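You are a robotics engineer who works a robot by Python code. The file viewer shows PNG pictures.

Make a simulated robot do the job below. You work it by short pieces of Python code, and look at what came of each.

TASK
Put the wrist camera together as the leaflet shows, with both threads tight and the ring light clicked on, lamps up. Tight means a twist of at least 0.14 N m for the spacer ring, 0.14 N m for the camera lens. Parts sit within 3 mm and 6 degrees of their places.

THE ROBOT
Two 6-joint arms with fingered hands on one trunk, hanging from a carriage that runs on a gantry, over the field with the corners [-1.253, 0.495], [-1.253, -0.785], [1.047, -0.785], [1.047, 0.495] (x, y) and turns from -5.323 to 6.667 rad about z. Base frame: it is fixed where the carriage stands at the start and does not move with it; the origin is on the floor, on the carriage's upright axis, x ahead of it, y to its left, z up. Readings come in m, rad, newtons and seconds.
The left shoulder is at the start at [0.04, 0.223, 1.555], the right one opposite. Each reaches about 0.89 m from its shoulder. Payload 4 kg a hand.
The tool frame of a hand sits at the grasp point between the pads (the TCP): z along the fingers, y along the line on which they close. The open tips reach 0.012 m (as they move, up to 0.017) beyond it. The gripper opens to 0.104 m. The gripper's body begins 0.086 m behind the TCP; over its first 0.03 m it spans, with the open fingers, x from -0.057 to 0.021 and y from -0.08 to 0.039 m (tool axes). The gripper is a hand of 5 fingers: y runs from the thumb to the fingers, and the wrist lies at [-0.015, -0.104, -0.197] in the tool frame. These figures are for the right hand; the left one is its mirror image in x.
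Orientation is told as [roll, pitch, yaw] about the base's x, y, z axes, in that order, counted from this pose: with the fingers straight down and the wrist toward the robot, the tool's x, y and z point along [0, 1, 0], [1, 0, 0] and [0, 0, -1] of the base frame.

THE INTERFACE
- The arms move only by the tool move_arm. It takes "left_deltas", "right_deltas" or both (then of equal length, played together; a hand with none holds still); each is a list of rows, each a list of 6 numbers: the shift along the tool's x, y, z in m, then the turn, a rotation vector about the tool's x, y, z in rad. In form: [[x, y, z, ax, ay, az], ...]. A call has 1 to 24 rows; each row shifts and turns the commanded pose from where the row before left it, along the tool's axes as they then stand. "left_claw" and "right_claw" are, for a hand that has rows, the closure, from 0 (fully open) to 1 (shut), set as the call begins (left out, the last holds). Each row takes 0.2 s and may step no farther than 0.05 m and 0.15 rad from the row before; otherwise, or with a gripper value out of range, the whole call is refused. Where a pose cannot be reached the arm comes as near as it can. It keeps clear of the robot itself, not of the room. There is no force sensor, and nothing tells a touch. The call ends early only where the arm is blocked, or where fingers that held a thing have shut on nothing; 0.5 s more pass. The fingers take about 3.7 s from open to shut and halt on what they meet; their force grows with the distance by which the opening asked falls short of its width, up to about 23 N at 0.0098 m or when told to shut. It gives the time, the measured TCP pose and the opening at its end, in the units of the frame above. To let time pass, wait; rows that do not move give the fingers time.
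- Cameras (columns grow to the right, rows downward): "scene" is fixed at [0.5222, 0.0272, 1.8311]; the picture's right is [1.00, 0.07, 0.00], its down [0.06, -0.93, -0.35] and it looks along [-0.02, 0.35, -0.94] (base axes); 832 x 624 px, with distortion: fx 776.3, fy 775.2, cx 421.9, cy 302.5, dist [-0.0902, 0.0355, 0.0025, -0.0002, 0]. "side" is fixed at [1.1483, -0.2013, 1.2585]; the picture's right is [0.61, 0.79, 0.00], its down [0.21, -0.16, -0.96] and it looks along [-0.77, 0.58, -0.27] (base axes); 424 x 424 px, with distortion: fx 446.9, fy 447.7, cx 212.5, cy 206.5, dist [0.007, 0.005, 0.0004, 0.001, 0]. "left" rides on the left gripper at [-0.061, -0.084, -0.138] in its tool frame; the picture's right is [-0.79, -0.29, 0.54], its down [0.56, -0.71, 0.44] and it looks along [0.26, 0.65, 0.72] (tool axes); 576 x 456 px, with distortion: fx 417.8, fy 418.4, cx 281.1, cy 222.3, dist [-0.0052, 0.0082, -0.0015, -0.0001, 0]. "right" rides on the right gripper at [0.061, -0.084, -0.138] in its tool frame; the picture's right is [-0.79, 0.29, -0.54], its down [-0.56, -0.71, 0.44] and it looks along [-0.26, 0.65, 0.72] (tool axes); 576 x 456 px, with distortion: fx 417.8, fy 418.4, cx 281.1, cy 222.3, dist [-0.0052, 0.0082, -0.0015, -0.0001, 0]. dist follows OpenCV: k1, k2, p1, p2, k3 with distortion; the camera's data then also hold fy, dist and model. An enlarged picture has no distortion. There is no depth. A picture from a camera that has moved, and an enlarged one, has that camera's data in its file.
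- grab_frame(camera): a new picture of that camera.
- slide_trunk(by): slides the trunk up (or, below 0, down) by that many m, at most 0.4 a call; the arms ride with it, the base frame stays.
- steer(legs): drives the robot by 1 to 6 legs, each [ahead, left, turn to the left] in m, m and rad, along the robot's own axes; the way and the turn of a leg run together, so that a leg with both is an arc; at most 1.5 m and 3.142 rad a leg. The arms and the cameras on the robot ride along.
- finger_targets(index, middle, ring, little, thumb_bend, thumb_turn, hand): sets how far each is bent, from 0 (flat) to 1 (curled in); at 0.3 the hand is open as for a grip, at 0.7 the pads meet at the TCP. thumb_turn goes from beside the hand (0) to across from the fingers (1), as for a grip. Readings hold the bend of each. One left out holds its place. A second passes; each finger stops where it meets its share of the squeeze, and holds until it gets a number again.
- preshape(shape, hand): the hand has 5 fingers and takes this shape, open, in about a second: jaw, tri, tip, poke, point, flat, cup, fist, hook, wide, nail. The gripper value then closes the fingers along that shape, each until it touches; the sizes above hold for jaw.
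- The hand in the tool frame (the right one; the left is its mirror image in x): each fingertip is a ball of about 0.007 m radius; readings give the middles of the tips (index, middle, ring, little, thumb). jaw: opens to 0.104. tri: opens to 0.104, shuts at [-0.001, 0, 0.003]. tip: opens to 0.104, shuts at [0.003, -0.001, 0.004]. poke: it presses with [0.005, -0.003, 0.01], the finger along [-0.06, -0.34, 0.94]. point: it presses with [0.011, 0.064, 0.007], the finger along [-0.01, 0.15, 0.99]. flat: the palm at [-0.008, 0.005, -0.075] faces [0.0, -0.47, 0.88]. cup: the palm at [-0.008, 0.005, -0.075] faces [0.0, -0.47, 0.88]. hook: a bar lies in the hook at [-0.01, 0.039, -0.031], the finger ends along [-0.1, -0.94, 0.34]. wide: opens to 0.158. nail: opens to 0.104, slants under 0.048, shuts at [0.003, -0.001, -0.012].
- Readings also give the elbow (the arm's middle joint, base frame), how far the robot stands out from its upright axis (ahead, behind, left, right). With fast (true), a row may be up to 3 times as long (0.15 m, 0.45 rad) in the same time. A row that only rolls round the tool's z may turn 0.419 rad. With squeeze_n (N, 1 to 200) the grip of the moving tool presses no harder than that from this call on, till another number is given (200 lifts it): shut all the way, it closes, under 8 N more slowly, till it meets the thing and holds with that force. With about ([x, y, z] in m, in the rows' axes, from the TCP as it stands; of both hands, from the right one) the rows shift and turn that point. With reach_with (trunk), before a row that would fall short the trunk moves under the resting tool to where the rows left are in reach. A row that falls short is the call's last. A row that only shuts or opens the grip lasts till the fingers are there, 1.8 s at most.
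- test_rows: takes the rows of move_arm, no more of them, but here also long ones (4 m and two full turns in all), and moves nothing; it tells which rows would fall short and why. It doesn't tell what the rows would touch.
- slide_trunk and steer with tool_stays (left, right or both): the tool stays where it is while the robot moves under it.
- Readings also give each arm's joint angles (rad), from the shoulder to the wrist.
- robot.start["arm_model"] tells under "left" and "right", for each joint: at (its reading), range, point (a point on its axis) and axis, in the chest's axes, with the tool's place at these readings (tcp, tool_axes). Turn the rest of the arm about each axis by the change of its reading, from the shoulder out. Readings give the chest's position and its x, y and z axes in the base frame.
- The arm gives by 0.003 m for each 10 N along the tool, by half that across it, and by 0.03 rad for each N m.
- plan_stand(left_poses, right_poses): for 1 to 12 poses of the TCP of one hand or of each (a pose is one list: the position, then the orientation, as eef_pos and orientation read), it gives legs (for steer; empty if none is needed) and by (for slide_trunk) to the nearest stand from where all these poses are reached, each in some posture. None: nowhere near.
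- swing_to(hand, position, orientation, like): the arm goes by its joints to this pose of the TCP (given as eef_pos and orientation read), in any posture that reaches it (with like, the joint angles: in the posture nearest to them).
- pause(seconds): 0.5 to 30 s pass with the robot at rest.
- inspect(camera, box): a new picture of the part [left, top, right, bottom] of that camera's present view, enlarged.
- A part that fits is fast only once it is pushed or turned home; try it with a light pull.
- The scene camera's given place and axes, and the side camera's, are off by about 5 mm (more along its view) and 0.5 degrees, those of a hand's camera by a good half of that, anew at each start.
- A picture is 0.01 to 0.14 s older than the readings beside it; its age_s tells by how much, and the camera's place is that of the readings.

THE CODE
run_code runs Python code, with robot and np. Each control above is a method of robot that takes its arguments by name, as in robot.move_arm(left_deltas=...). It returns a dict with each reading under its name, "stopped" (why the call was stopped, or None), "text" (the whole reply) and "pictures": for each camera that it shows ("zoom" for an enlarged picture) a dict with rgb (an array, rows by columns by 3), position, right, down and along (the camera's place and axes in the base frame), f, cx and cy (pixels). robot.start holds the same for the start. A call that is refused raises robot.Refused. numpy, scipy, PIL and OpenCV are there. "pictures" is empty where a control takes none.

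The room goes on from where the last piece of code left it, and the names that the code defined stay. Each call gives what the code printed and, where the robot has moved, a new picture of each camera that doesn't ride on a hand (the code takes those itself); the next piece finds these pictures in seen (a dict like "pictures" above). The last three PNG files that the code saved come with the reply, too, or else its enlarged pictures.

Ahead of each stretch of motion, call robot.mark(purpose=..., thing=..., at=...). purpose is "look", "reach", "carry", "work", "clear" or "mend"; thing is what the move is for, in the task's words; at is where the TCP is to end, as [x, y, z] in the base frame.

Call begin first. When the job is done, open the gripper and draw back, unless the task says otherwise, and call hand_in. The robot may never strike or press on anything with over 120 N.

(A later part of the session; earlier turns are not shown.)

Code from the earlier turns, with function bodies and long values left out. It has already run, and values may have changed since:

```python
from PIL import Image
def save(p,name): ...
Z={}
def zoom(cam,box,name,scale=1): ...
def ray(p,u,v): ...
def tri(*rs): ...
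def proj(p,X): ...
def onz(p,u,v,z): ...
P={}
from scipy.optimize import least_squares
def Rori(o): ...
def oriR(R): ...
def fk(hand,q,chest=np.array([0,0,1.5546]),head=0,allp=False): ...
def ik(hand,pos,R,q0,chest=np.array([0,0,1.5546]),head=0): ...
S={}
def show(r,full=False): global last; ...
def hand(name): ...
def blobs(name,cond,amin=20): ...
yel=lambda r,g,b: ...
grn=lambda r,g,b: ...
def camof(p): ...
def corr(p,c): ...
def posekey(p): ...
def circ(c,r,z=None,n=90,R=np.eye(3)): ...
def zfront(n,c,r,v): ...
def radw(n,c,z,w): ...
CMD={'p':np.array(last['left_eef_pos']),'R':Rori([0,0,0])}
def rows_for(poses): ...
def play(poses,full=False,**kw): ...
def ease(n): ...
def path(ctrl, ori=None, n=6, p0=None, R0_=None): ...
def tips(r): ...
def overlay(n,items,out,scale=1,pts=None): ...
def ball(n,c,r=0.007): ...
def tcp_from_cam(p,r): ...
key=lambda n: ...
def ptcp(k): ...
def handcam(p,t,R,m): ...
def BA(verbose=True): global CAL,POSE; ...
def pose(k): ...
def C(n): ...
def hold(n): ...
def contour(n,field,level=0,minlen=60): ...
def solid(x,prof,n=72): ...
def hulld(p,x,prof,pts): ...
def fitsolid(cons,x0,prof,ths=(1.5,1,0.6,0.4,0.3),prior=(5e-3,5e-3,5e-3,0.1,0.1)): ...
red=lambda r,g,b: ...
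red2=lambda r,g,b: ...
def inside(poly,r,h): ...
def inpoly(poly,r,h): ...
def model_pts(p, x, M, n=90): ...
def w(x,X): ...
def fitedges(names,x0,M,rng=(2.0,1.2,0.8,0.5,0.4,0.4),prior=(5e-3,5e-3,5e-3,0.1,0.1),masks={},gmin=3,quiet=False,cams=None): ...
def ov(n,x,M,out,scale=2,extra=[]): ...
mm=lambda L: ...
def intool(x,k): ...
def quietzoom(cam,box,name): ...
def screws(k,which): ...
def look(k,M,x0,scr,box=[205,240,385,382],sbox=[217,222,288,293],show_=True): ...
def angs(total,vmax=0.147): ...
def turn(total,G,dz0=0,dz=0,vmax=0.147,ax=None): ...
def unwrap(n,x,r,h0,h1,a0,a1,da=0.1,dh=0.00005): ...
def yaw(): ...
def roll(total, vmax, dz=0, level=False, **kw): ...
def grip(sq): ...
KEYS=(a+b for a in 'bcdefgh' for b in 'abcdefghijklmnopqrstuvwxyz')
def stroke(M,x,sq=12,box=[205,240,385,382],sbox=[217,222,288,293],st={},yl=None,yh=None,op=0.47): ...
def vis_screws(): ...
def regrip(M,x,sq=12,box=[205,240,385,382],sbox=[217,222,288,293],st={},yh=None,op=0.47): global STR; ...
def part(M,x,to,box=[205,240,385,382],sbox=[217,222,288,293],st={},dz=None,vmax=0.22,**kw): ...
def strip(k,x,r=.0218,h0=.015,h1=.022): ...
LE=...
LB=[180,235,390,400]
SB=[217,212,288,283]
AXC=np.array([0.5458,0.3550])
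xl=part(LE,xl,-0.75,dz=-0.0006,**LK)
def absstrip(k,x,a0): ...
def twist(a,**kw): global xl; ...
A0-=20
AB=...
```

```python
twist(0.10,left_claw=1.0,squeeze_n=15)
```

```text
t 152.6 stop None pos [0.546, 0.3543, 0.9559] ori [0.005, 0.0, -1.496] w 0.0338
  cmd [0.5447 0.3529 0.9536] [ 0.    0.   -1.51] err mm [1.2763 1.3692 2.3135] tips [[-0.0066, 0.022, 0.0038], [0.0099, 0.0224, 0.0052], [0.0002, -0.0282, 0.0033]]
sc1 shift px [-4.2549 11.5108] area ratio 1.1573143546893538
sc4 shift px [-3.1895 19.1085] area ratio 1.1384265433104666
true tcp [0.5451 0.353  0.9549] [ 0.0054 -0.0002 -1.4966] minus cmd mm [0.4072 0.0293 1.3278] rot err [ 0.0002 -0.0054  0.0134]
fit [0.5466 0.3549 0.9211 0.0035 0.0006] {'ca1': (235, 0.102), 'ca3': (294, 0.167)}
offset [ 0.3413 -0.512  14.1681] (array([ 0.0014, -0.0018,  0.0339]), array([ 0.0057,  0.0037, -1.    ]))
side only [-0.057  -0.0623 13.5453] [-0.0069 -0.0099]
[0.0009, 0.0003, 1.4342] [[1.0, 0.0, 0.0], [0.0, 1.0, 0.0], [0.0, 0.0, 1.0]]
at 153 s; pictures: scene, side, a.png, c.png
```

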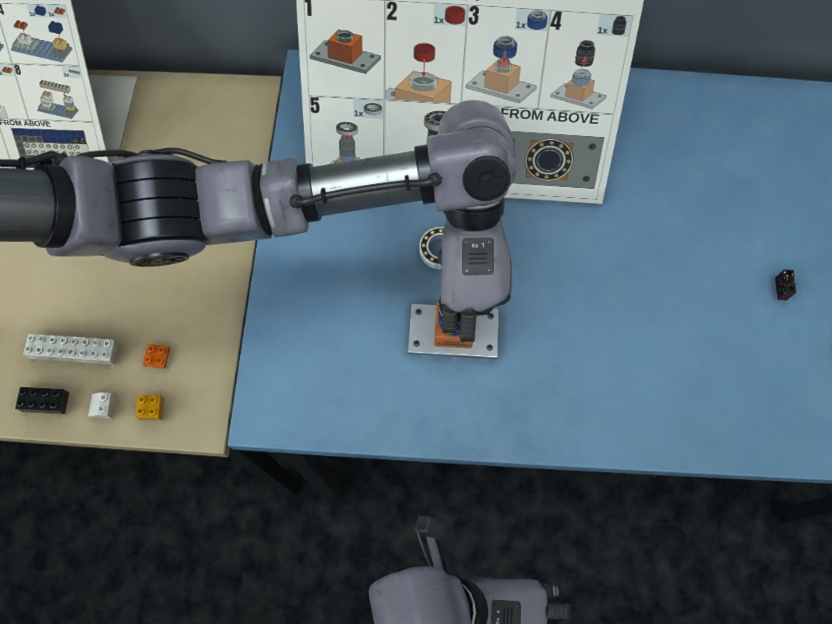

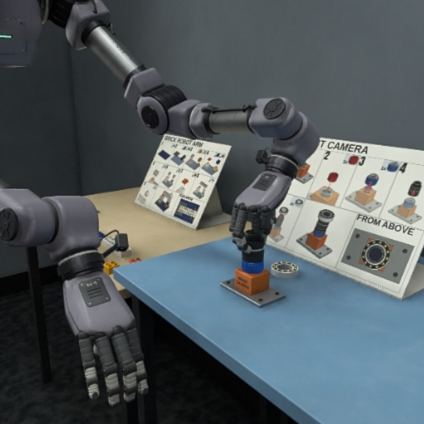

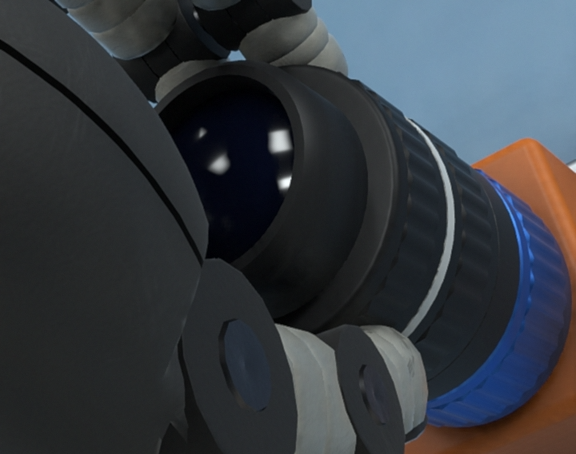

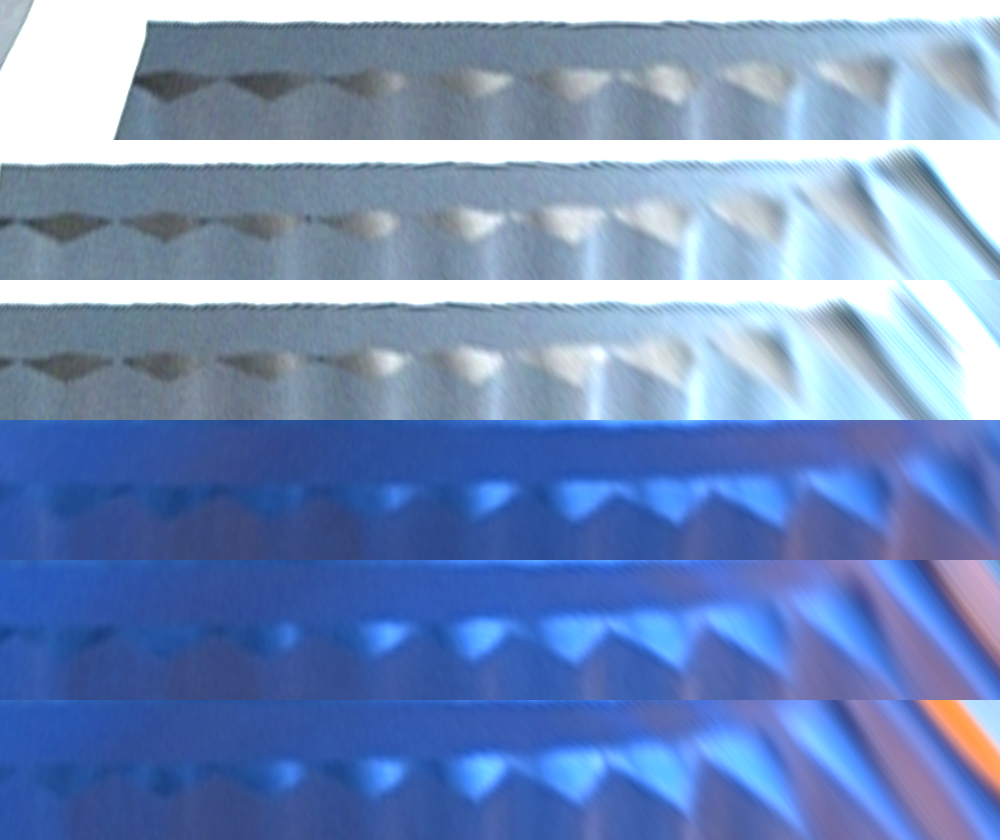

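```python
robot.mark(purpose='clear',thing='camera lens',at=[0.545,0.353,0.954])
r=play(hold(1),True,left_claw=0.45); k=next(KEYS); S[k]=r
xl=look(k,LE,xl,['sc1','sc4'],LB,SB,show_=False); AB.append(absstrip(k,xl,A0))
Image.fromarray(np.clip(np.vstack([a for a,b in AB[-2:]]+[b for a,b in AB[-2:]]),0,255).astype(np.uint8)).save('c.png')
a=np.array([np.arctan2(*(P['L%d'%i]-P['ring'])[1::-1]) for i in range(12)]); print('lamp phase',np.degrees(np.angle(np.exp(12j*a).mean())/12),'plate',np.degrees(np.arctan2(*(P['sc2']+P['sc3']-P['sc1']-P['sc4'])[1::-1])))
RL={'circ':mm([(17.4,13.5),(19.5,13.6),(27,13.6),(29,12.7),(29,0.6),(17.6,0.8)]),'cyl':mm([(29,1,12.5)]),'poly':mm([(17.6,.8),(17.5,13.4),(28.1,13.4),(28.9,12.7),(28.9,.6)])}
xr=np.r_[P['ring'][:2],0.850,0,0]
xr=fitedges(['l2','s2','t2'],xr,RL,rng=(.8,.5,.4,.4)); ov('l2',xr,RL,'a.png');ov('s2',xr,RL,'b.png')
p=robot.start['pictures']
print('leaflet pt',tri(ray(p['scene'],500,108),ray(p['side'],358,214)))
```

```text
t 154.2 stop None pos [0.5455, 0.3542, 0.9559] ori [0.004, 0.003, -1.512] w 0.0566
 bend [0.48, 0.48, 0.95, 0.96, 0.49, 1.0] 
 tips [[-0.0087, 0.0358, 0.004], [0.0104, 0.0364, 0.0042], [0.026, -0.0066, -0.0565], [0.0421, -0.0087, -0.0622], [-0.0001, -0.0369, 0.0031]] 
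 q [0.639, 0.349, 0.0, 0.986, 0.925, -1.712, -1.628] chest [0.0009, 0.0003, 1.4342]
  cmd [0.5447 0.3529 0.9536] [ 0.    0.   -1.51] err mm [0.7763 1.2692 2.3135]
["left joints allow a turn about the tool's z of: [0.349, -4.014]"]
sc1 shift px [-3.75   11.2235] area ratio 1.1596893674341728
sc4 shift px [-2.2905 18.753 ] area ratio 1.1411190187580817
true tcp [0.5448 0.3529 0.9545] [ 0.0036  0.0012 -1.5122] minus cmd mm [ 0.0569 -0.0281  0.88  ] rot err [ 0.0015 -0.0035 -0.0022]
fit [ 0.5465  0.355   0.921   0.0012 -0.0003] {'cb1': (270, 0.1), 'cb3': (328, 0.152)}
offset [ 0.2918 -0.4183 14.1043] (array([ 0.0017, -0.0019,  0.0335]), array([ 0.0032, -0.0001, -1.    ]))
side only [-0.0643 -0.0678 13.6586] [-0.0055 -0.008 ]
lamp phase 1.9633854943083022 plate -0.10073197252959788
fit [ 0.5227  0.473   0.8507 -0.0056  0.0019] {'l2': (432, 0.106), 's2': (359, 0.101), 't2': (437, 0.057)}
leaflet pt (array([0.5862, 0.631 , 0.9732]), [np.float64(0.003515156632304884), np.float64(0.0035151566323049677)])
at 154 s; pictures: scene, side, c.png, a.png, b.png
```

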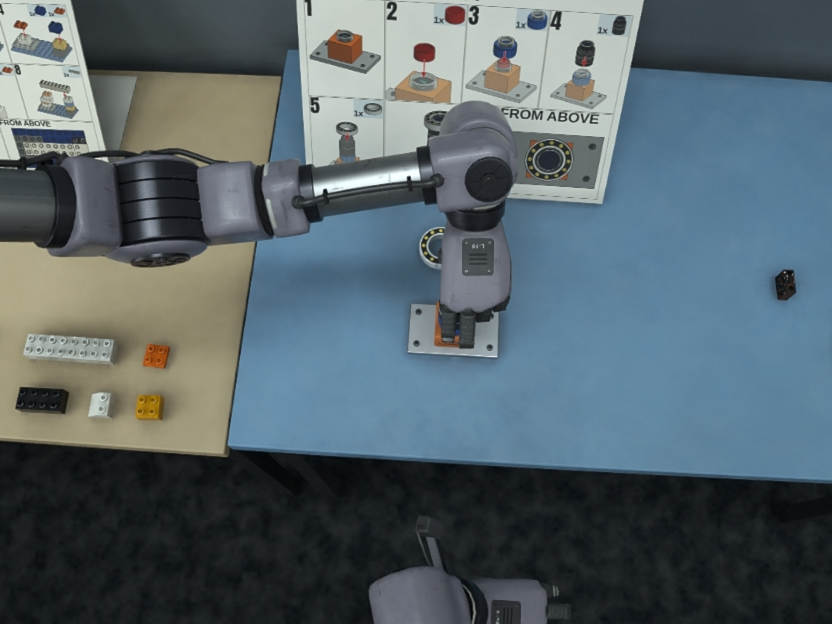

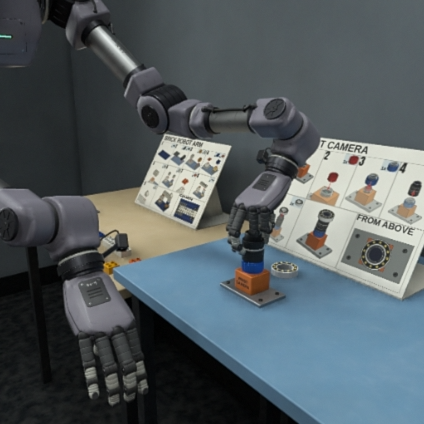

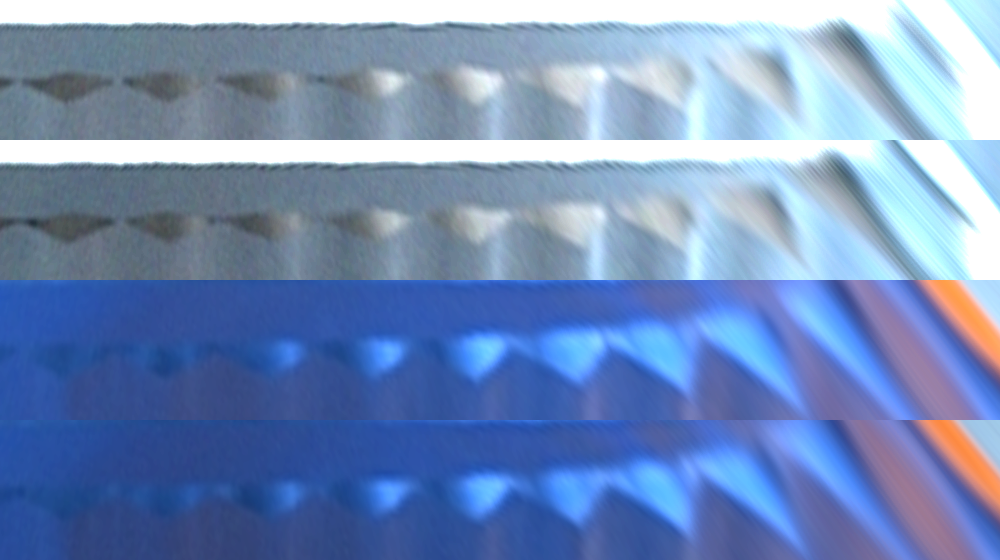

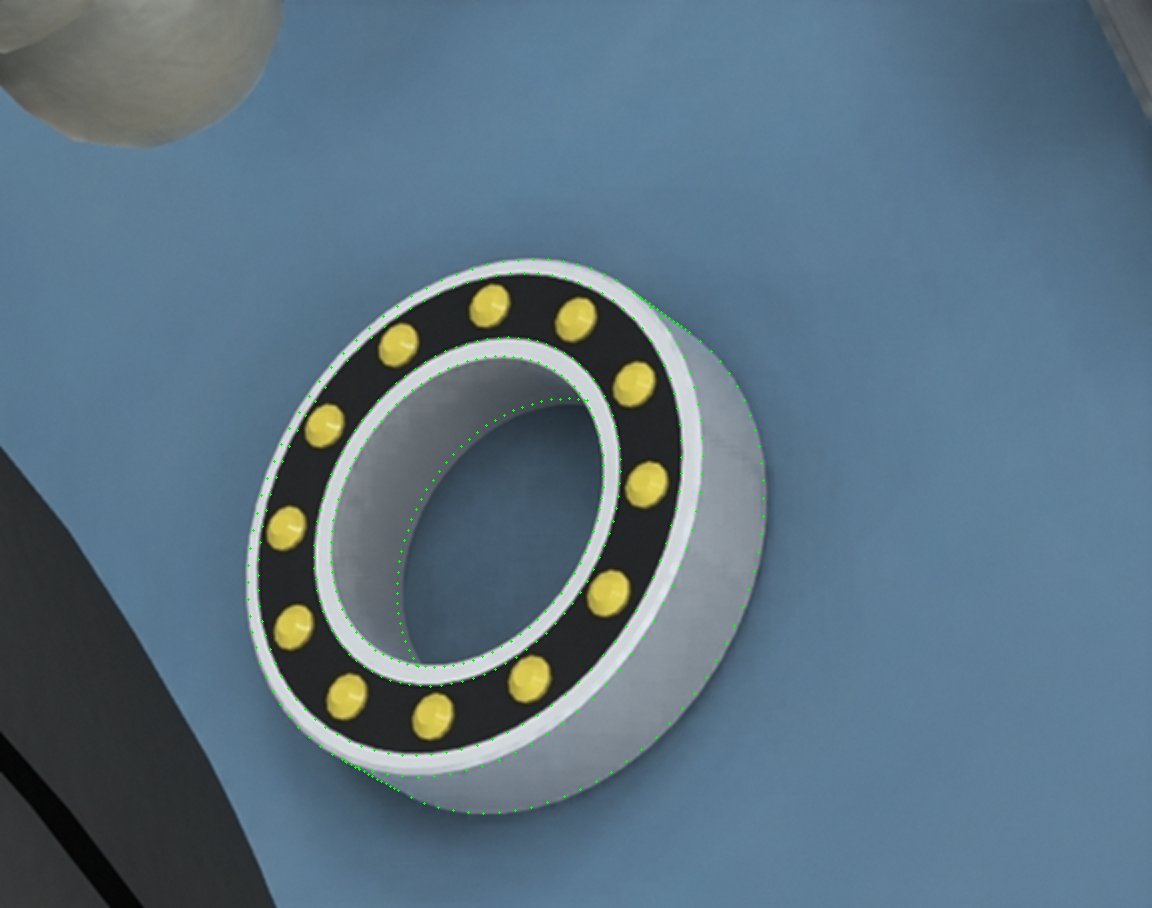

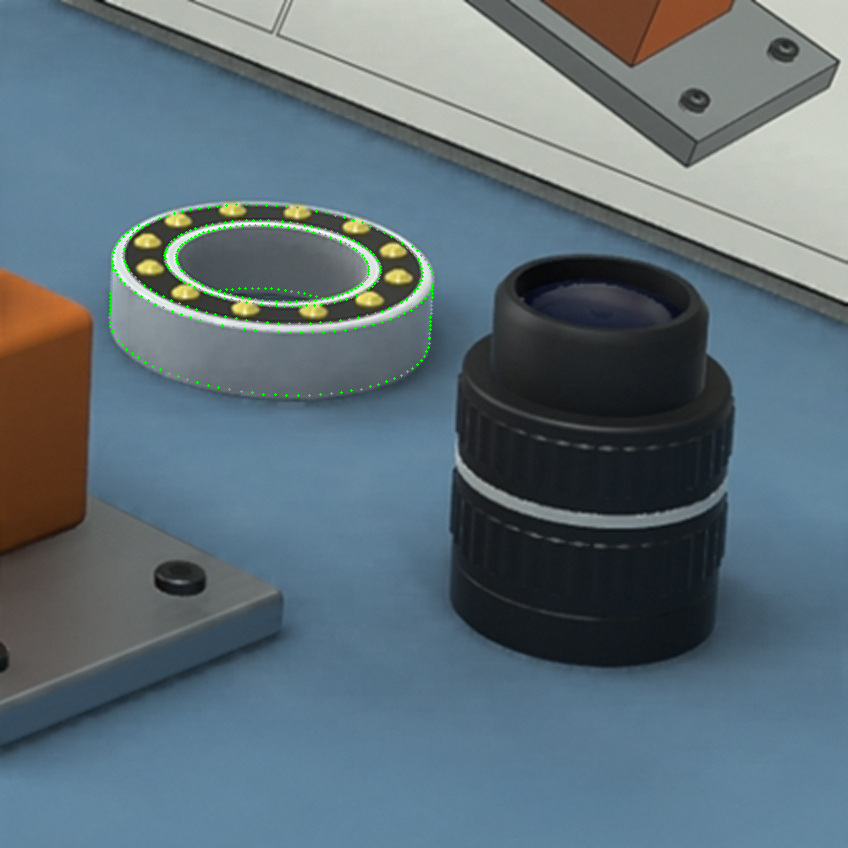

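```python
RL={'circ':mm([(17.3,14),(19.5,14.2),(27,14.2),(29,13.3),(29,0.6),(17.3,0.2)]),'cyl':mm([(29,1,13)]),'poly':mm([(17.4,.2),(17.4,13.9),(28.1,13.9),(28.9,13.2),(28.9,.6)])}
xr=fitedges(['l2','s2','t2'],np.r_[P['ring'][:2],0.850,0,0],RL,rng=(.8,.5,.4,.4))
Gr=np.array([0.001,-0.002,0]); yr=0.035
tg=xr[:3]-Rori([0,0,yr])@Gr-[0.0005,0,0]
HP=np.array([[-.01,.048,.004],[.01,.048,.004],[0,-.049,.003],[-.012,.055,-.02],[.012,.058,-.02],[0,-.056,-.02],[.026,-.007,-.04],[.026,.025,-.04],[.045,-.007,-.046],[.05,.025,-.046],[-.015,-.05,-.06],[-.061,-.084,-.125]])
def clearance(ps,HP=HP,top=0.977,rad=0.022):
    out=[]
    for p,R in ps:
        X=p+HP@R.T; d=np.hypot(np.maximum(np.linalg.norm(X[:,:2]-AXC,axis=1)-rad,0),np.maximum(X[:,2]-top,0))-0.009
        Wr=p+R@[0.015,-0.104,-0.197]; out.append([*p,oriR(R)[2],d.min(),(0.565+0.53*(Wr[2]-.85)-Wr[1])*0.88])
    return np.array(out)
c=CMD['p']
ps=path([c+[0,0,0.075],c+[0,0.02,0.085],[tg[0],tg[1],1.04],[tg[0],tg[1],0.96],[tg[0],tg[1],0.885]],[0,0,yr],n=15)
cl=clearance(ps); print(cl); tr=robot.test_rows(left_deltas=rows_for(ps+[(np.r_[tg[:2],0.862],ps[-1][1])]))['text']; print(tr); assert 'every row' in tr and cl[:,4].min()>0.008
robot.mark(purpose='reach',thing='ring light',at=[float(tg[0]),float(tg[1]),0.863])
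r=play(ps,True,left_claw=0.27); k=next(KEYS); S[k]=r
RB=[195,225,405,391]
hand(k+'0'); quietzoom('left',RB,k+'1'); zoom('side',[250,230,321,301],k+'3',2)
x=fitedges([k+'1'],xr,RL); print(intool(x,k)); ov(k+'1',x,RL,'a.png',1)
```

```text
fit [ 0.5227  0.473   0.8501 -0.0031  0.0007] {'l2': (468, 0.056), 's2': (380, 0.093), 't2': (473, 0.058)}
[[ 0.5447  0.3531  0.9644 -1.463   0.0163  0.2393]
 [ 0.5446  0.3543  0.9782 -1.3945  0.0175  0.2447]
 [ 0.5443  0.3574  0.9929 -1.306   0.018   0.2494]
 [ 0.5435  0.364   1.0063 -1.1997  0.0219  0.2516]
 [ 0.5419  0.3751  1.0165 -1.0787  0.0271  0.2498]
 [ 0.5394  0.3905  1.0217 -0.9467  0.0317  0.2435]
 [ 0.5362  0.4091  1.0207 -0.808   0.0307  0.2334]
 [ 0.5327  0.4282  1.013  -0.667   0.0278  0.2213]
 [ 0.5295  0.4453  0.9987 -0.5283  0.0337  0.2091]
 [ 0.527   0.4581  0.9791 -0.3963  0.0474  0.1987]
 [ 0.5254  0.4662  0.9565 -0.2753  0.0586  0.191 ]
 [ 0.5246  0.4702  0.9336 -0.169   0.0681  0.1859]
 [ 0.5243  0.4717  0.913  -0.0805  0.0744  0.1828]
 [ 0.5242  0.4721  0.8964 -0.012   0.0786  0.181 ]
 [ 0.5242  0.4721  0.885   0.035   0.081   0.18  ]]
every row is in reach
left fingertips at the last pose, as now bent (base frame): [[0.561, 0.464, 0.859], [0.561, 0.483, 0.859], [0.518, 0.498, 0.919], [0.515, 0.514, 0.925], [0.489, 0.471, 0.86]]
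t 157.7 stop None pos [0.5269, 0.4733, 0.8865] ori [0.002, 0.003, 0.034] w 0.0739
 bend [0.41, 0.41, 0.95, 0.96, 0.42, 0.99] 
 tips [[-0.0103, 0.045, 0.0043], [0.0098, 0.0449, 0.0045], [0.0263, -0.007, -0.0553], [0.0421, -0.0087, -0.0622], [-0.0004, -0.0463, 0.0034]] 
 q [0.182, 0.449, 0.0, 1.297, 0.504, -0.862, -0.108] chest [0.0009, 0.0004, 1.4342]
  cmd [0.5242 0.4721 0.885 ] [0.    0.    0.035] err mm [2.6588 1.1888 1.5   ]
["left joints allow a turn about the tool's z of: [1.047, -2.094]"]
cc3 5.98 times; it has an f, cx and cy of its own (424, 424, 3) 2671.3 -224.0 -139.7
fit [ 0.5235  0.4738  0.8524  0.0186 -0.0565] {'cc1': (227, 0.109)}
(array([ 0.0005, -0.0033,  0.0341]), array([-0.0147, -0.06  , -0.9981]))
at 158 s; pictures: scene, side, cc0.png, cc3.png, a.png
```

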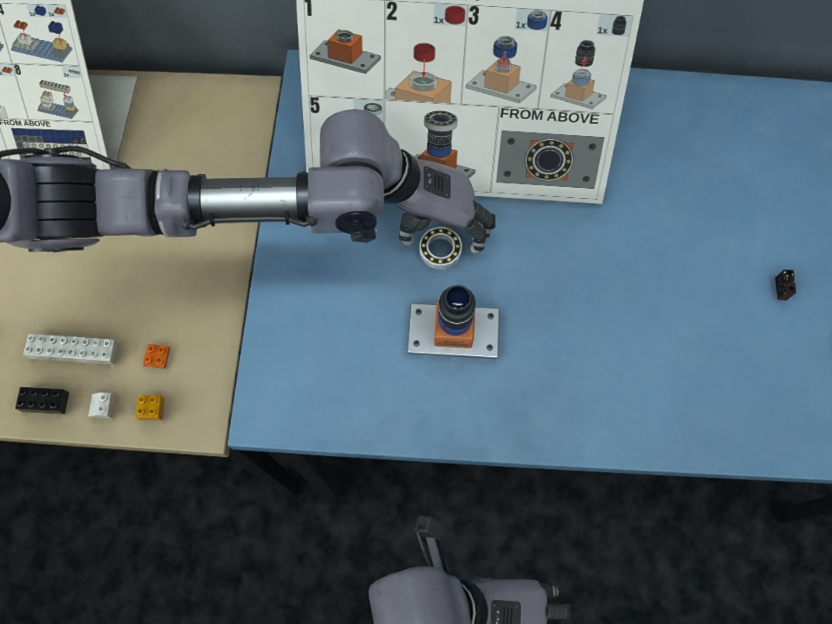

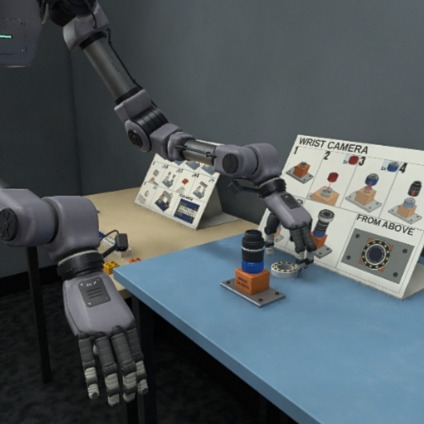

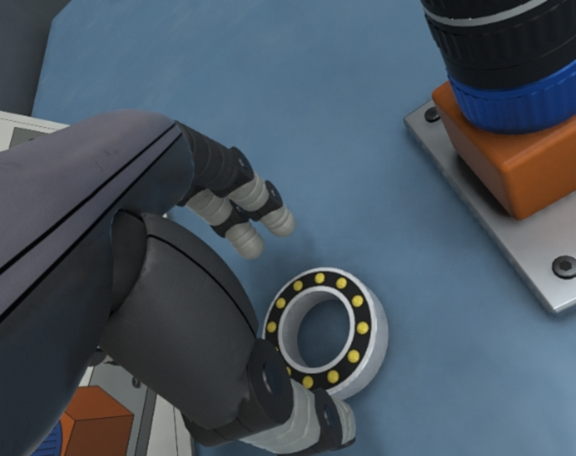

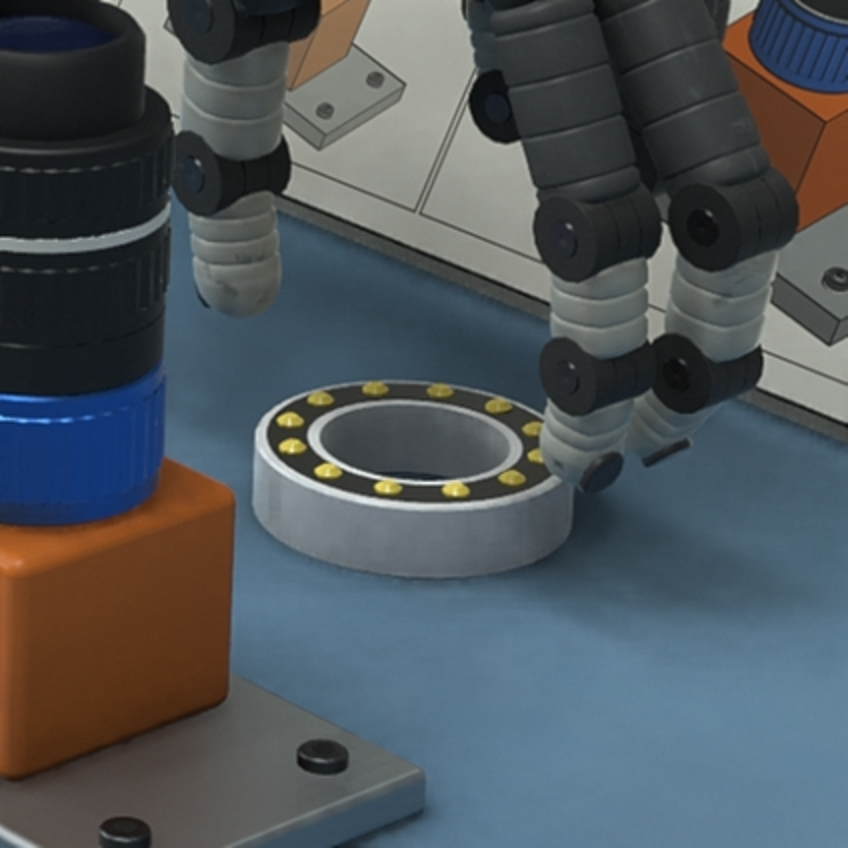

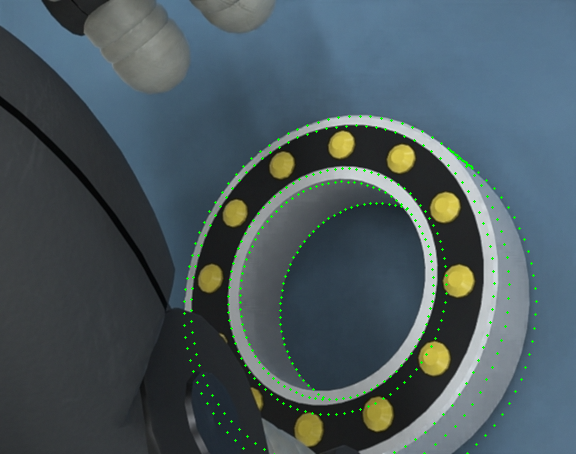

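```python
RLAMP=np.mean([np.linalg.norm(P['L%d'%i]-P['ring']) for i in range(12)]); HL=P['ring'][2]-0.8501; print(RLAMP,HL)
def lampfit(names,x0,prior=(5e-3,5e-3,5e-3,.1,.1),ph0=0.0):
    B={}
    for n in names:
        b=blobs(n,yel,15); uv=proj(C(n),circ(np.array(x0[:3])+[0,0,HL],RLAMP)); kk=Z[n]['f']/((x0[:3]-C(n)['position'])@C(n)['along'])
        b=b[np.linalg.norm(b[:,None,:2]-uv[None],axis=2).min(1)<0.006*kk]
        B[n]=(b[b[:,2]>0.72*np.median(b[:,2])][:,:2],kk)
    def f(y):
        a=y[5]+np.arange(12)*np.pi/6; X=w(y,np.c_[RLAMP*np.cos(a),RLAMP*np.sin(a),0*a+HL]); res=[]
        for n,(b,kk) in B.items():
            uv=proj(C(n),X); j=np.linalg.norm(b[:,None]-uv[None],axis=2).argmin(1); res.append((uv[j]-b).ravel()/kk/1e-4)
        return np.concatenate(res+[(y[:5]-x0)/np.array(prior)])
    s=least_squares(f,np.r_[x0,ph0],x_scale=[1e-3]*3+[.03]*3); s=least_squares(f,s.x,x_scale=[1e-3]*3+[.03]*3,loss='soft_l1')
    print('lamps',s.x,'phase deg',np.degrees(s.x[5]),{n:len(B[n][0]) for n in B},'rms',np.std(s.fun)); return s.x[:5]
x=lampfit([k+'1'],xr); print(intool(x,k)); x=fitedges([k+'1'],x,RL,rng=(.6,.5,.4)); print(intool(x,k))
quietzoom('scene',[390,260,529,364],k+'5'); quietzoom('side',SB,k+'6')
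xL=fitedges([k+'5',k+'6'],xl,LE,rng=(.8,.5,.4,.4)); print(w(xL,np.array([[0,0,.056]]))-P['mount'])
for n in(k+'5',k+'6'):
    a=fitedges([n],xL,LE,rng=(.8,.5,.4,.4),prior=(1e-3,1e-3,1e-4,1e-3,1e-3)); print((a[:3]-P['mount'])*1000)
ov(k+'5',xL,LE,'a.png',1);ov(k+'6',xL,LE,'b.png',2)
```

```text
0.023154766045984432 0.014811217012504208
lamps [0.5245 0.4744 0.8509 0.001  0.0046 0.0339] phase deg 1.9419799347160978 {'cc1': 10} rms 0.16861153276761132
(array([ 0.0011, -0.0022,  0.0356]), array([ 0.0009,  0.0016, -1.    ]))
fit [0.5248 0.4746 0.8508 0.0025 0.0025] {'cc1': (390, 0.053)}
(array([ 0.0013, -0.002 ,  0.0357]), array([-0.0006, -0.0006, -1.    ]))
fit [ 0.5462  0.3554  0.9208 -0.0002 -0.0008] {'cc5': (499, 0.15), 'cc6': (448, 0.169)}
[[-0.      0.      0.0699]]
fit [ 0.5463  0.3556  0.9208 -0.0003 -0.0007] {'cc5': (503, 0.107)}
[ 0.1056  0.1702 13.918 ]
fit [ 0.5462  0.3552  0.9208 -0.0003 -0.0008] {'cc6': (443, 0.087)}
[-0.0096 -0.1949 13.8947]
at 158 s; pictures: a.png, b.png
```

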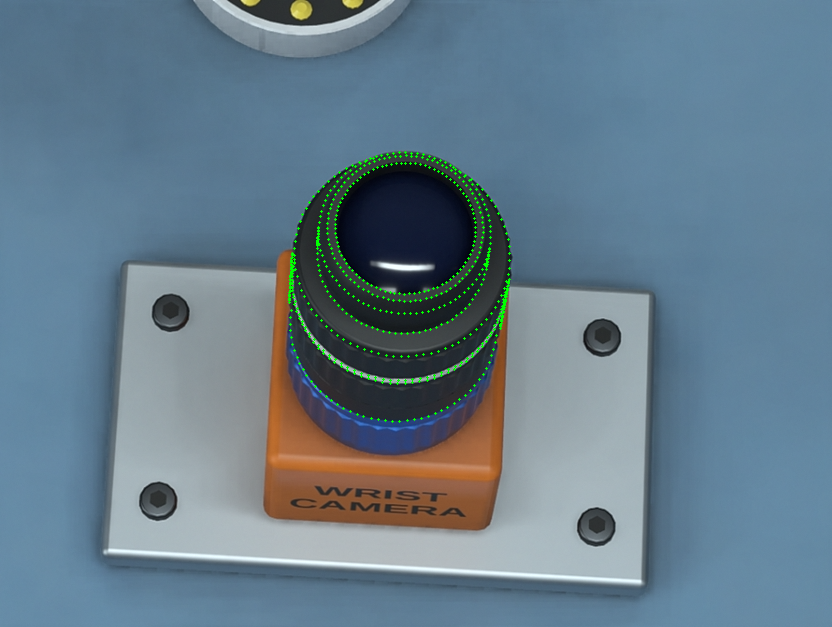

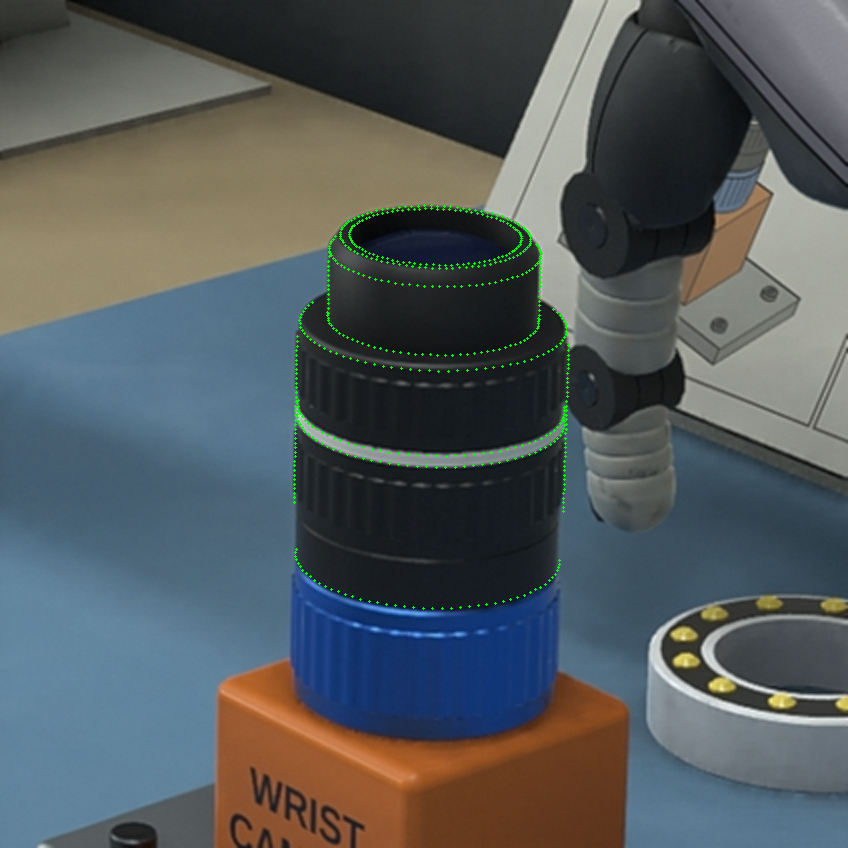

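```python
r=play(path([CMD['p']+[0,0,-0.0225]],n=4))
k=next(KEYS); S[k]=grip(16)
RB=[180,220,390,386]
quietzoom('left',RB,k+'1'); zoom('side',[250,230,321,301],k+'3',2); quietzoom('scene',[375,195,514,299],k+'5')
x=lampfit([k+'1'],xr); x=fitedges([k+'1'],x,RL,rng=(.6,.5,.4)); print(intool(x,k)); ov(k+'1',x,RL,'a.png',1); Gr=intool(x,k)[0]
x2=lampfit([k+'3',k+'5'],xr)
```

```text
t 158.7 stop None pos [0.5239, 0.4717, 0.8638] ori [0.0, 0.0, 0.034] w 0.0739
  cmd [0.5242 0.4721 0.8625] [0.    0.    0.035] err mm [-0.3412 -0.4112  1.3   ]
["left joints allow a turn about the tool's z of: [0.873, -1.92]"]
t 160.4 stop None pos [0.5239, 0.4719, 0.864] ori [0.004, 0.001, 0.034] w 0.0494
   tips [[-0.0076, 0.0321, 0.0035], [0.0102, 0.0325, 0.0036], [0.0008, -0.0341, 0.003]]
cd3 5.98 times; it has an f, cx and cy of its own (424, 424, 3) 2671.3 -224.0 -139.7
lamps [0.5245 0.474  0.8504 0.0125 0.0033 0.0241] phase deg 1.3800289115959503 {'cd1': 6} rms 0.2837183732985769
fit [0.5244 0.474  0.8506 0.0058 0.0029] {'cd1': (310, 0.041)}
(array([0.002 , 0.0006, 0.0134]), array([-0.0019,  0.0017, -1.    ]))
lamps [0.5241 0.4737 0.8502 0.0007 0.0064 0.0251] phase deg 1.440023195641578 {'cd3': 6, 'cd5': 10} rms 0.36553476179988803
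at 160 s; pictures: scene, side, cd3.png, a.png
```

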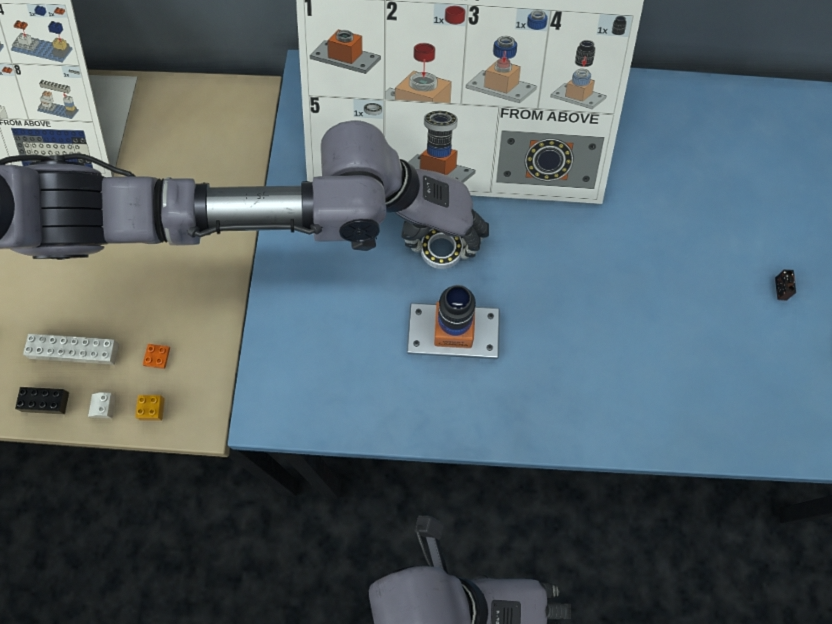

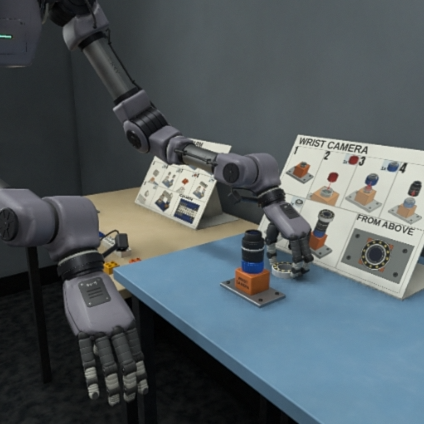

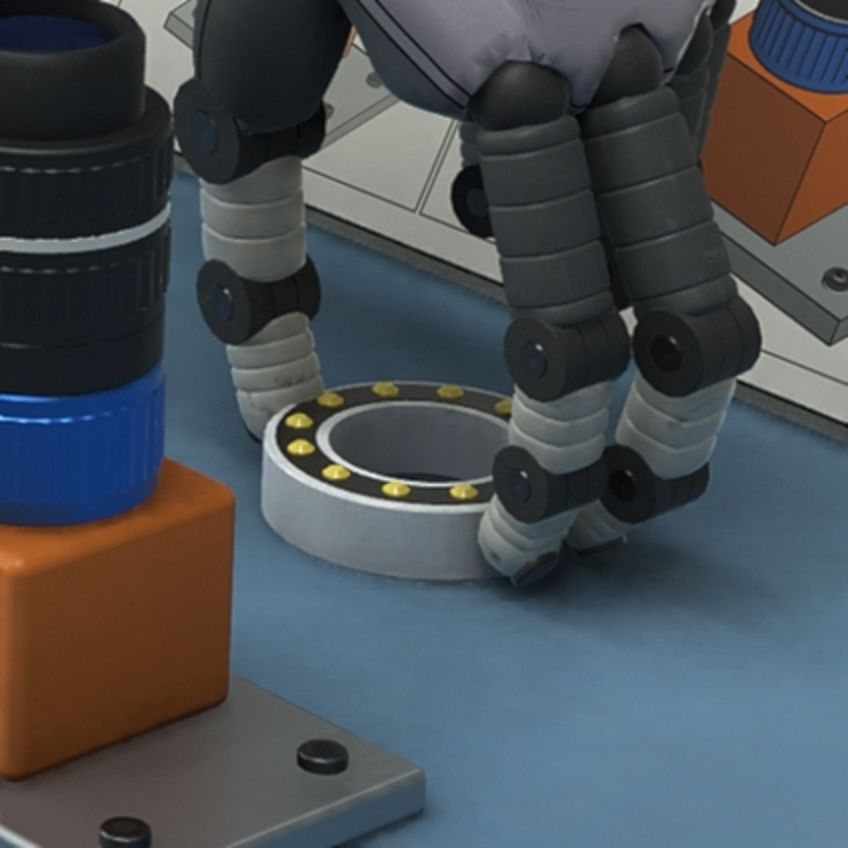

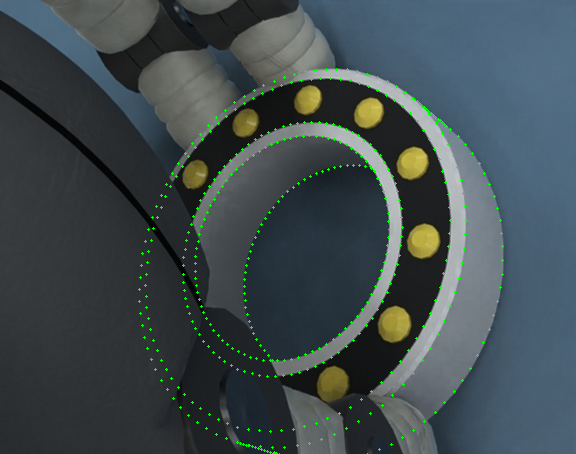

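```python
ZL=xL[2]+0.056
tg=np.r_[AXC,ZL+0.0045]-Rori([0,0,0.01])@Gr
robot.mark(purpose='carry',thing='ring light',at=[float(tg[0]),float(tg[1]),0.976])
c=CMD['p']
ps=path([c+[0,0,0.10],c+[0.003,-0.02,0.175],tg+[0,0,0.04],tg],[0,0,0.01],n=13)
RP=np.array([[.021*np.cos(a),.021*np.sin(a),0.005] for a in np.linspace(0,6.28,16)])
cl=clearance(ps,RP); print(cl); tr=robot.test_rows(left_deltas=rows_for(ps))['text']; print(tr); assert 'every row' in tr and cl[:-2,4].min()>0.012
r=play(ps,True); k=next(KEYS); S[k]=r
SB2=[217,203,288,274]
def lookring(k,x0):
    quietzoom('left',RB,k+'1'); quietzoom('side',SB2,k+'3'); quietzoom('scene',[390,245,529,349],k+'5')
    x=lampfit([k+'3',k+'5'],x0); x=fitedges([k+'3',k+'5'],x,RL,rng=(.6,.5,.4)); print('ring bottom minus lens top mm',(x[:3]-np.r_[xL[:2],ZL])*1000,'tilt',x[3:])
    a=lampfit([k+'1'],x); a=fitedges([k+'1'],a,RL,rng=(.6,.5,.4)); print('in tool',intool(a,k))
    save(Z[k+'1'],'a.png'); overlay(k+'3',[],'b.png',2); save(Z[k+'5'],'c.png'); return x
xr=lookring(k,np.r_[xL[:2],ZL+0.005,0,0])
```

```text
[[0.5243 0.4719 0.8768 0.0341 0.067  0.1762]
 [0.5244 0.471  0.8975 0.0327 0.066  0.1866]
 [0.5249 0.4681 0.9227 0.0309 0.0631 0.2007]
 [0.5259 0.462  0.9496 0.0288 0.0569 0.2184]
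 [0.5277 0.4516 0.9751 0.0264 0.0463 0.2393]
 [0.5303 0.4364 0.9963 0.0238 0.0334 0.2622]
 [0.5336 0.4177 1.0108 0.0212 0.0266 0.2853]
 [0.5372 0.3977 1.018  0.0186 0.027  0.3059]
 [0.5404 0.3796 1.0185 0.0162 0.0275 0.3219]
 [0.5429 0.3658 1.0142 0.0141 0.0232 0.3318]
 [0.5444 0.3574 1.0073 0.0123 0.0163 0.3358]
 [0.5451 0.3538 1.0002 0.0109 0.0092 0.3356]
 [0.5452 0.353  0.9947 0.01   0.0037 0.3336]]
every row is in reach
left fingertips at the last pose, as now bent (base frame): [[0.578, 0.345, 0.992], [0.579, 0.363, 0.992], [0.539, 0.379, 1.056], [0.537, 0.395, 1.062], [0.513, 0.353, 0.993]]
t 163.6 stop None pos [0.5458, 0.3539, 0.9949] ori [-0.003, 0.003, 0.013] w 0.0484
 bend [0.51, 0.5, 1.0, 1.0, 0.54, 1.0] 
 tips [[-0.0076, 0.0321, 0.0035], [0.0102, 0.0325, 0.0036], [0.0271, -0.0048, -0.0651], [0.0422, -0.0084, -0.0698], [0.0, -0.0335, 0.0035]] 
 q [0.213, 0.248, 0.0, 1.707, 0.229, -1.274, 0.047] chest [0.0009, 0.0003, 1.4342]
  cmd [0.5452 0.353  0.9947] [0.   0.   0.01] err mm [0.6061 0.8964 0.2098]
["left joints allow a turn about the tool's z of: [2.269, -2.793]"]
lamps [ 0.5452  0.3549  0.9815 -0.0061  0.0067  0.0154] phase deg 0.8849213470419454 {'ce3': 7, 'ce5': 7} rms 1.43115004250442
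fit [ 0.5453  0.3553  0.9812 -0.0046  0.0062] {'ce3': (224, 0.239), 'ce5': (315, 0.052)}
ring bottom minus lens top mm [-0.9052 -0.1236  4.442 ] tilt [-0.0046  0.0062]
lamps [0.5462 0.3557 0.9812 0.0011 0.0034 0.0111] phase deg 0.6362396598534032 {'ce1': 6} rms 0.4381048417800579
fit [ 0.5459  0.3556  0.9818 -0.006   0.0078] {'ce1': (308, 0.043)}
in tool (array([0.0017, 0.0001, 0.0131]), array([ 0.0029,  0.0049, -1.    ]))
at 164 s; pictures: scene, side, a.png, b.png, c.png
```

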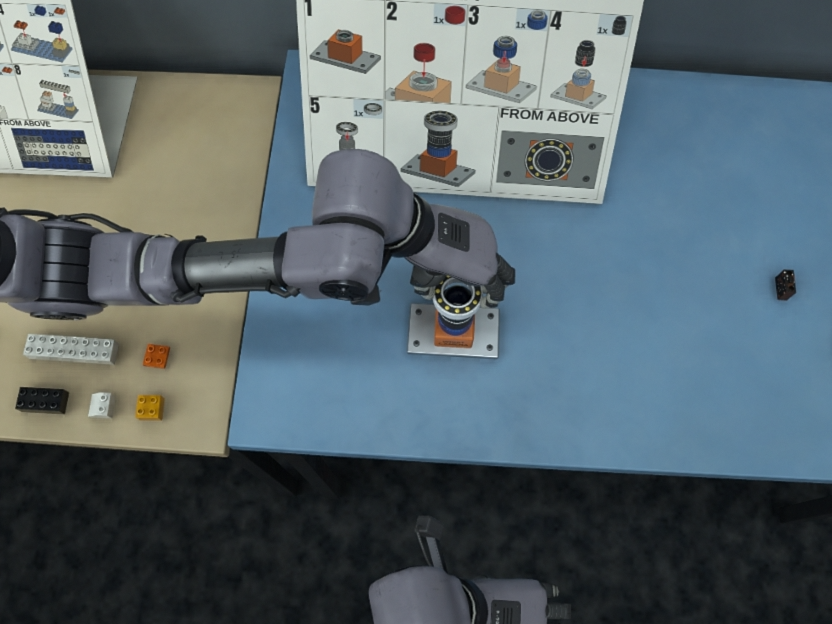

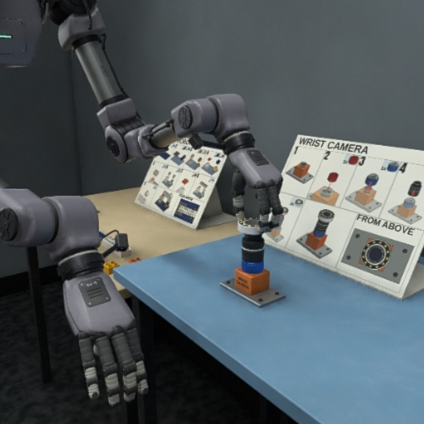

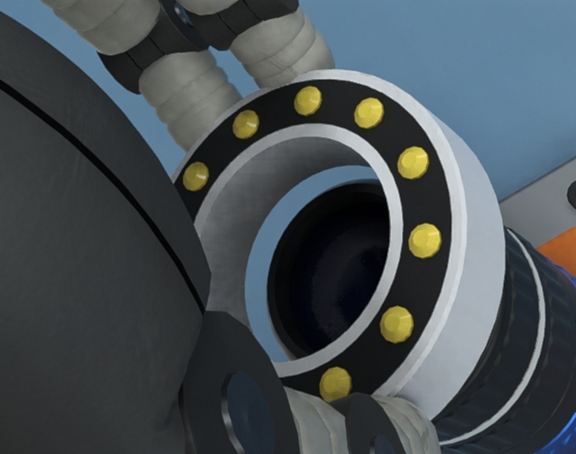

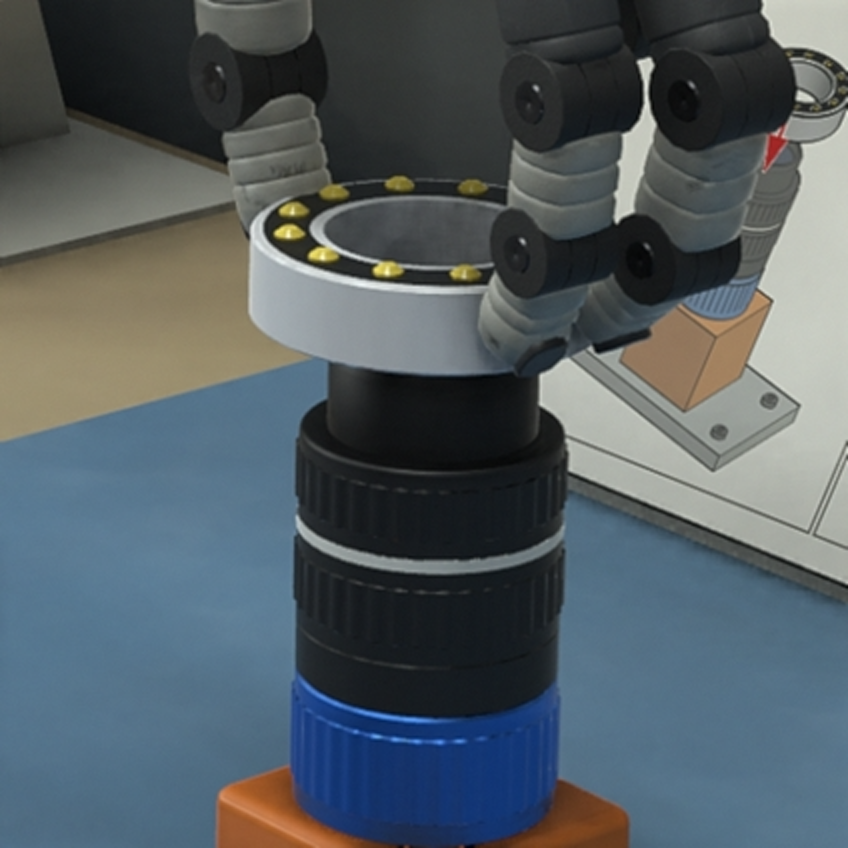

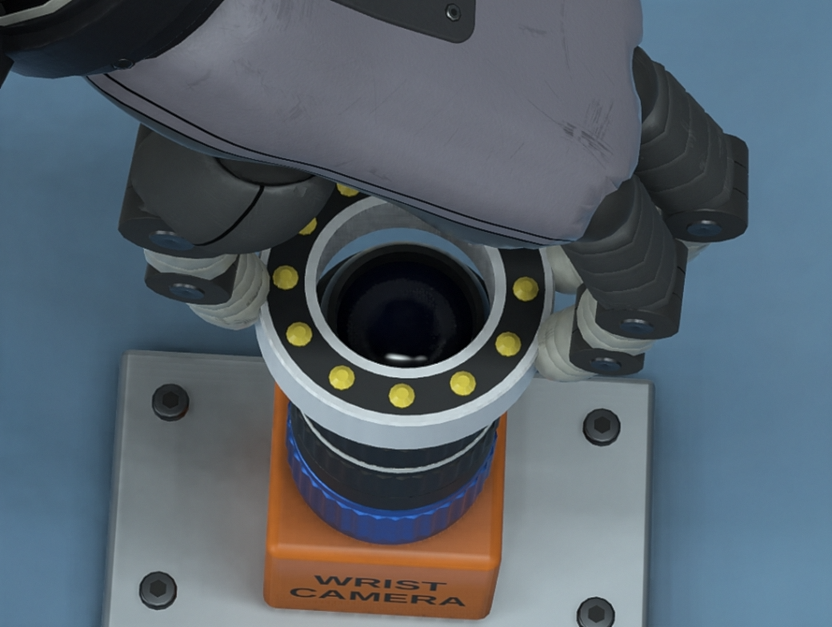

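```python
p=CMD['p']+[0.0009,0.0001,0]
r=play(path([p+[0,0,-0.003],p+[0,0,-0.009],p+[0,0,-0.019]],n=8),True); k=next(KEYS); S[k]=r
xr=lookring(k,np.r_[xL[:2],ZL-0.012,0,0])
```

```text
t 165.4 stop None pos [0.5464, 0.3527, 0.9805] ori [0.001, -0.002, 0.012] w 0.0486
 bend [0.51, 0.51, 1.0, 1.0, 0.54, 1.0] 
 tips [[-0.0079, 0.0312, 0.0044], [0.0098, 0.0321, 0.0044], [0.027, -0.0044, -0.0653], [0.0426, -0.0067, -0.0703], [0.0, -0.0335, 0.0035]] 
 q [0.202, 0.237, 0.0, 1.672, 0.218, -1.225, 0.037] chest [0.0013, 0.0007, 1.4343]
  cmd [0.5461 0.3531 0.9757] [0.   0.   0.01] err mm [ 0.3061 -0.4036  4.8098]
["left joints allow a turn about the tool's z of: [2.094, -2.793]"]
lamps [ 0.5461  0.3553  0.9683  0.0432 -0.0002  0.0238] phase deg 1.3624485647592373 {'cf3': 8, 'cf5': 7} rms 1.3072938163987453
fit [ 0.5462  0.3555  0.9682  0.0388 -0.0004] {'cf3': (220, 0.17), 'cf5': (281, 0.048)}
ring bottom minus lens top mm [-0.0089  0.1017 -8.6292] tilt [ 0.0388 -0.0004]
lamps [ 0.5467  0.3551  0.9676  0.0525 -0.0059  0.0172] phase deg 0.9849746181844394 {'cf1': 6} rms 0.37937901885095343
fit [0.5462 0.3548 0.9683 0.0408 0.0008] {'cf1': (266, 0.042)}
in tool (array([ 0.0021, -0.0002,  0.0122]), array([-0.0398,  0.0023, -0.9992]))
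at 165 s; pictures: scene, side, a.png, b.png, c.png
```

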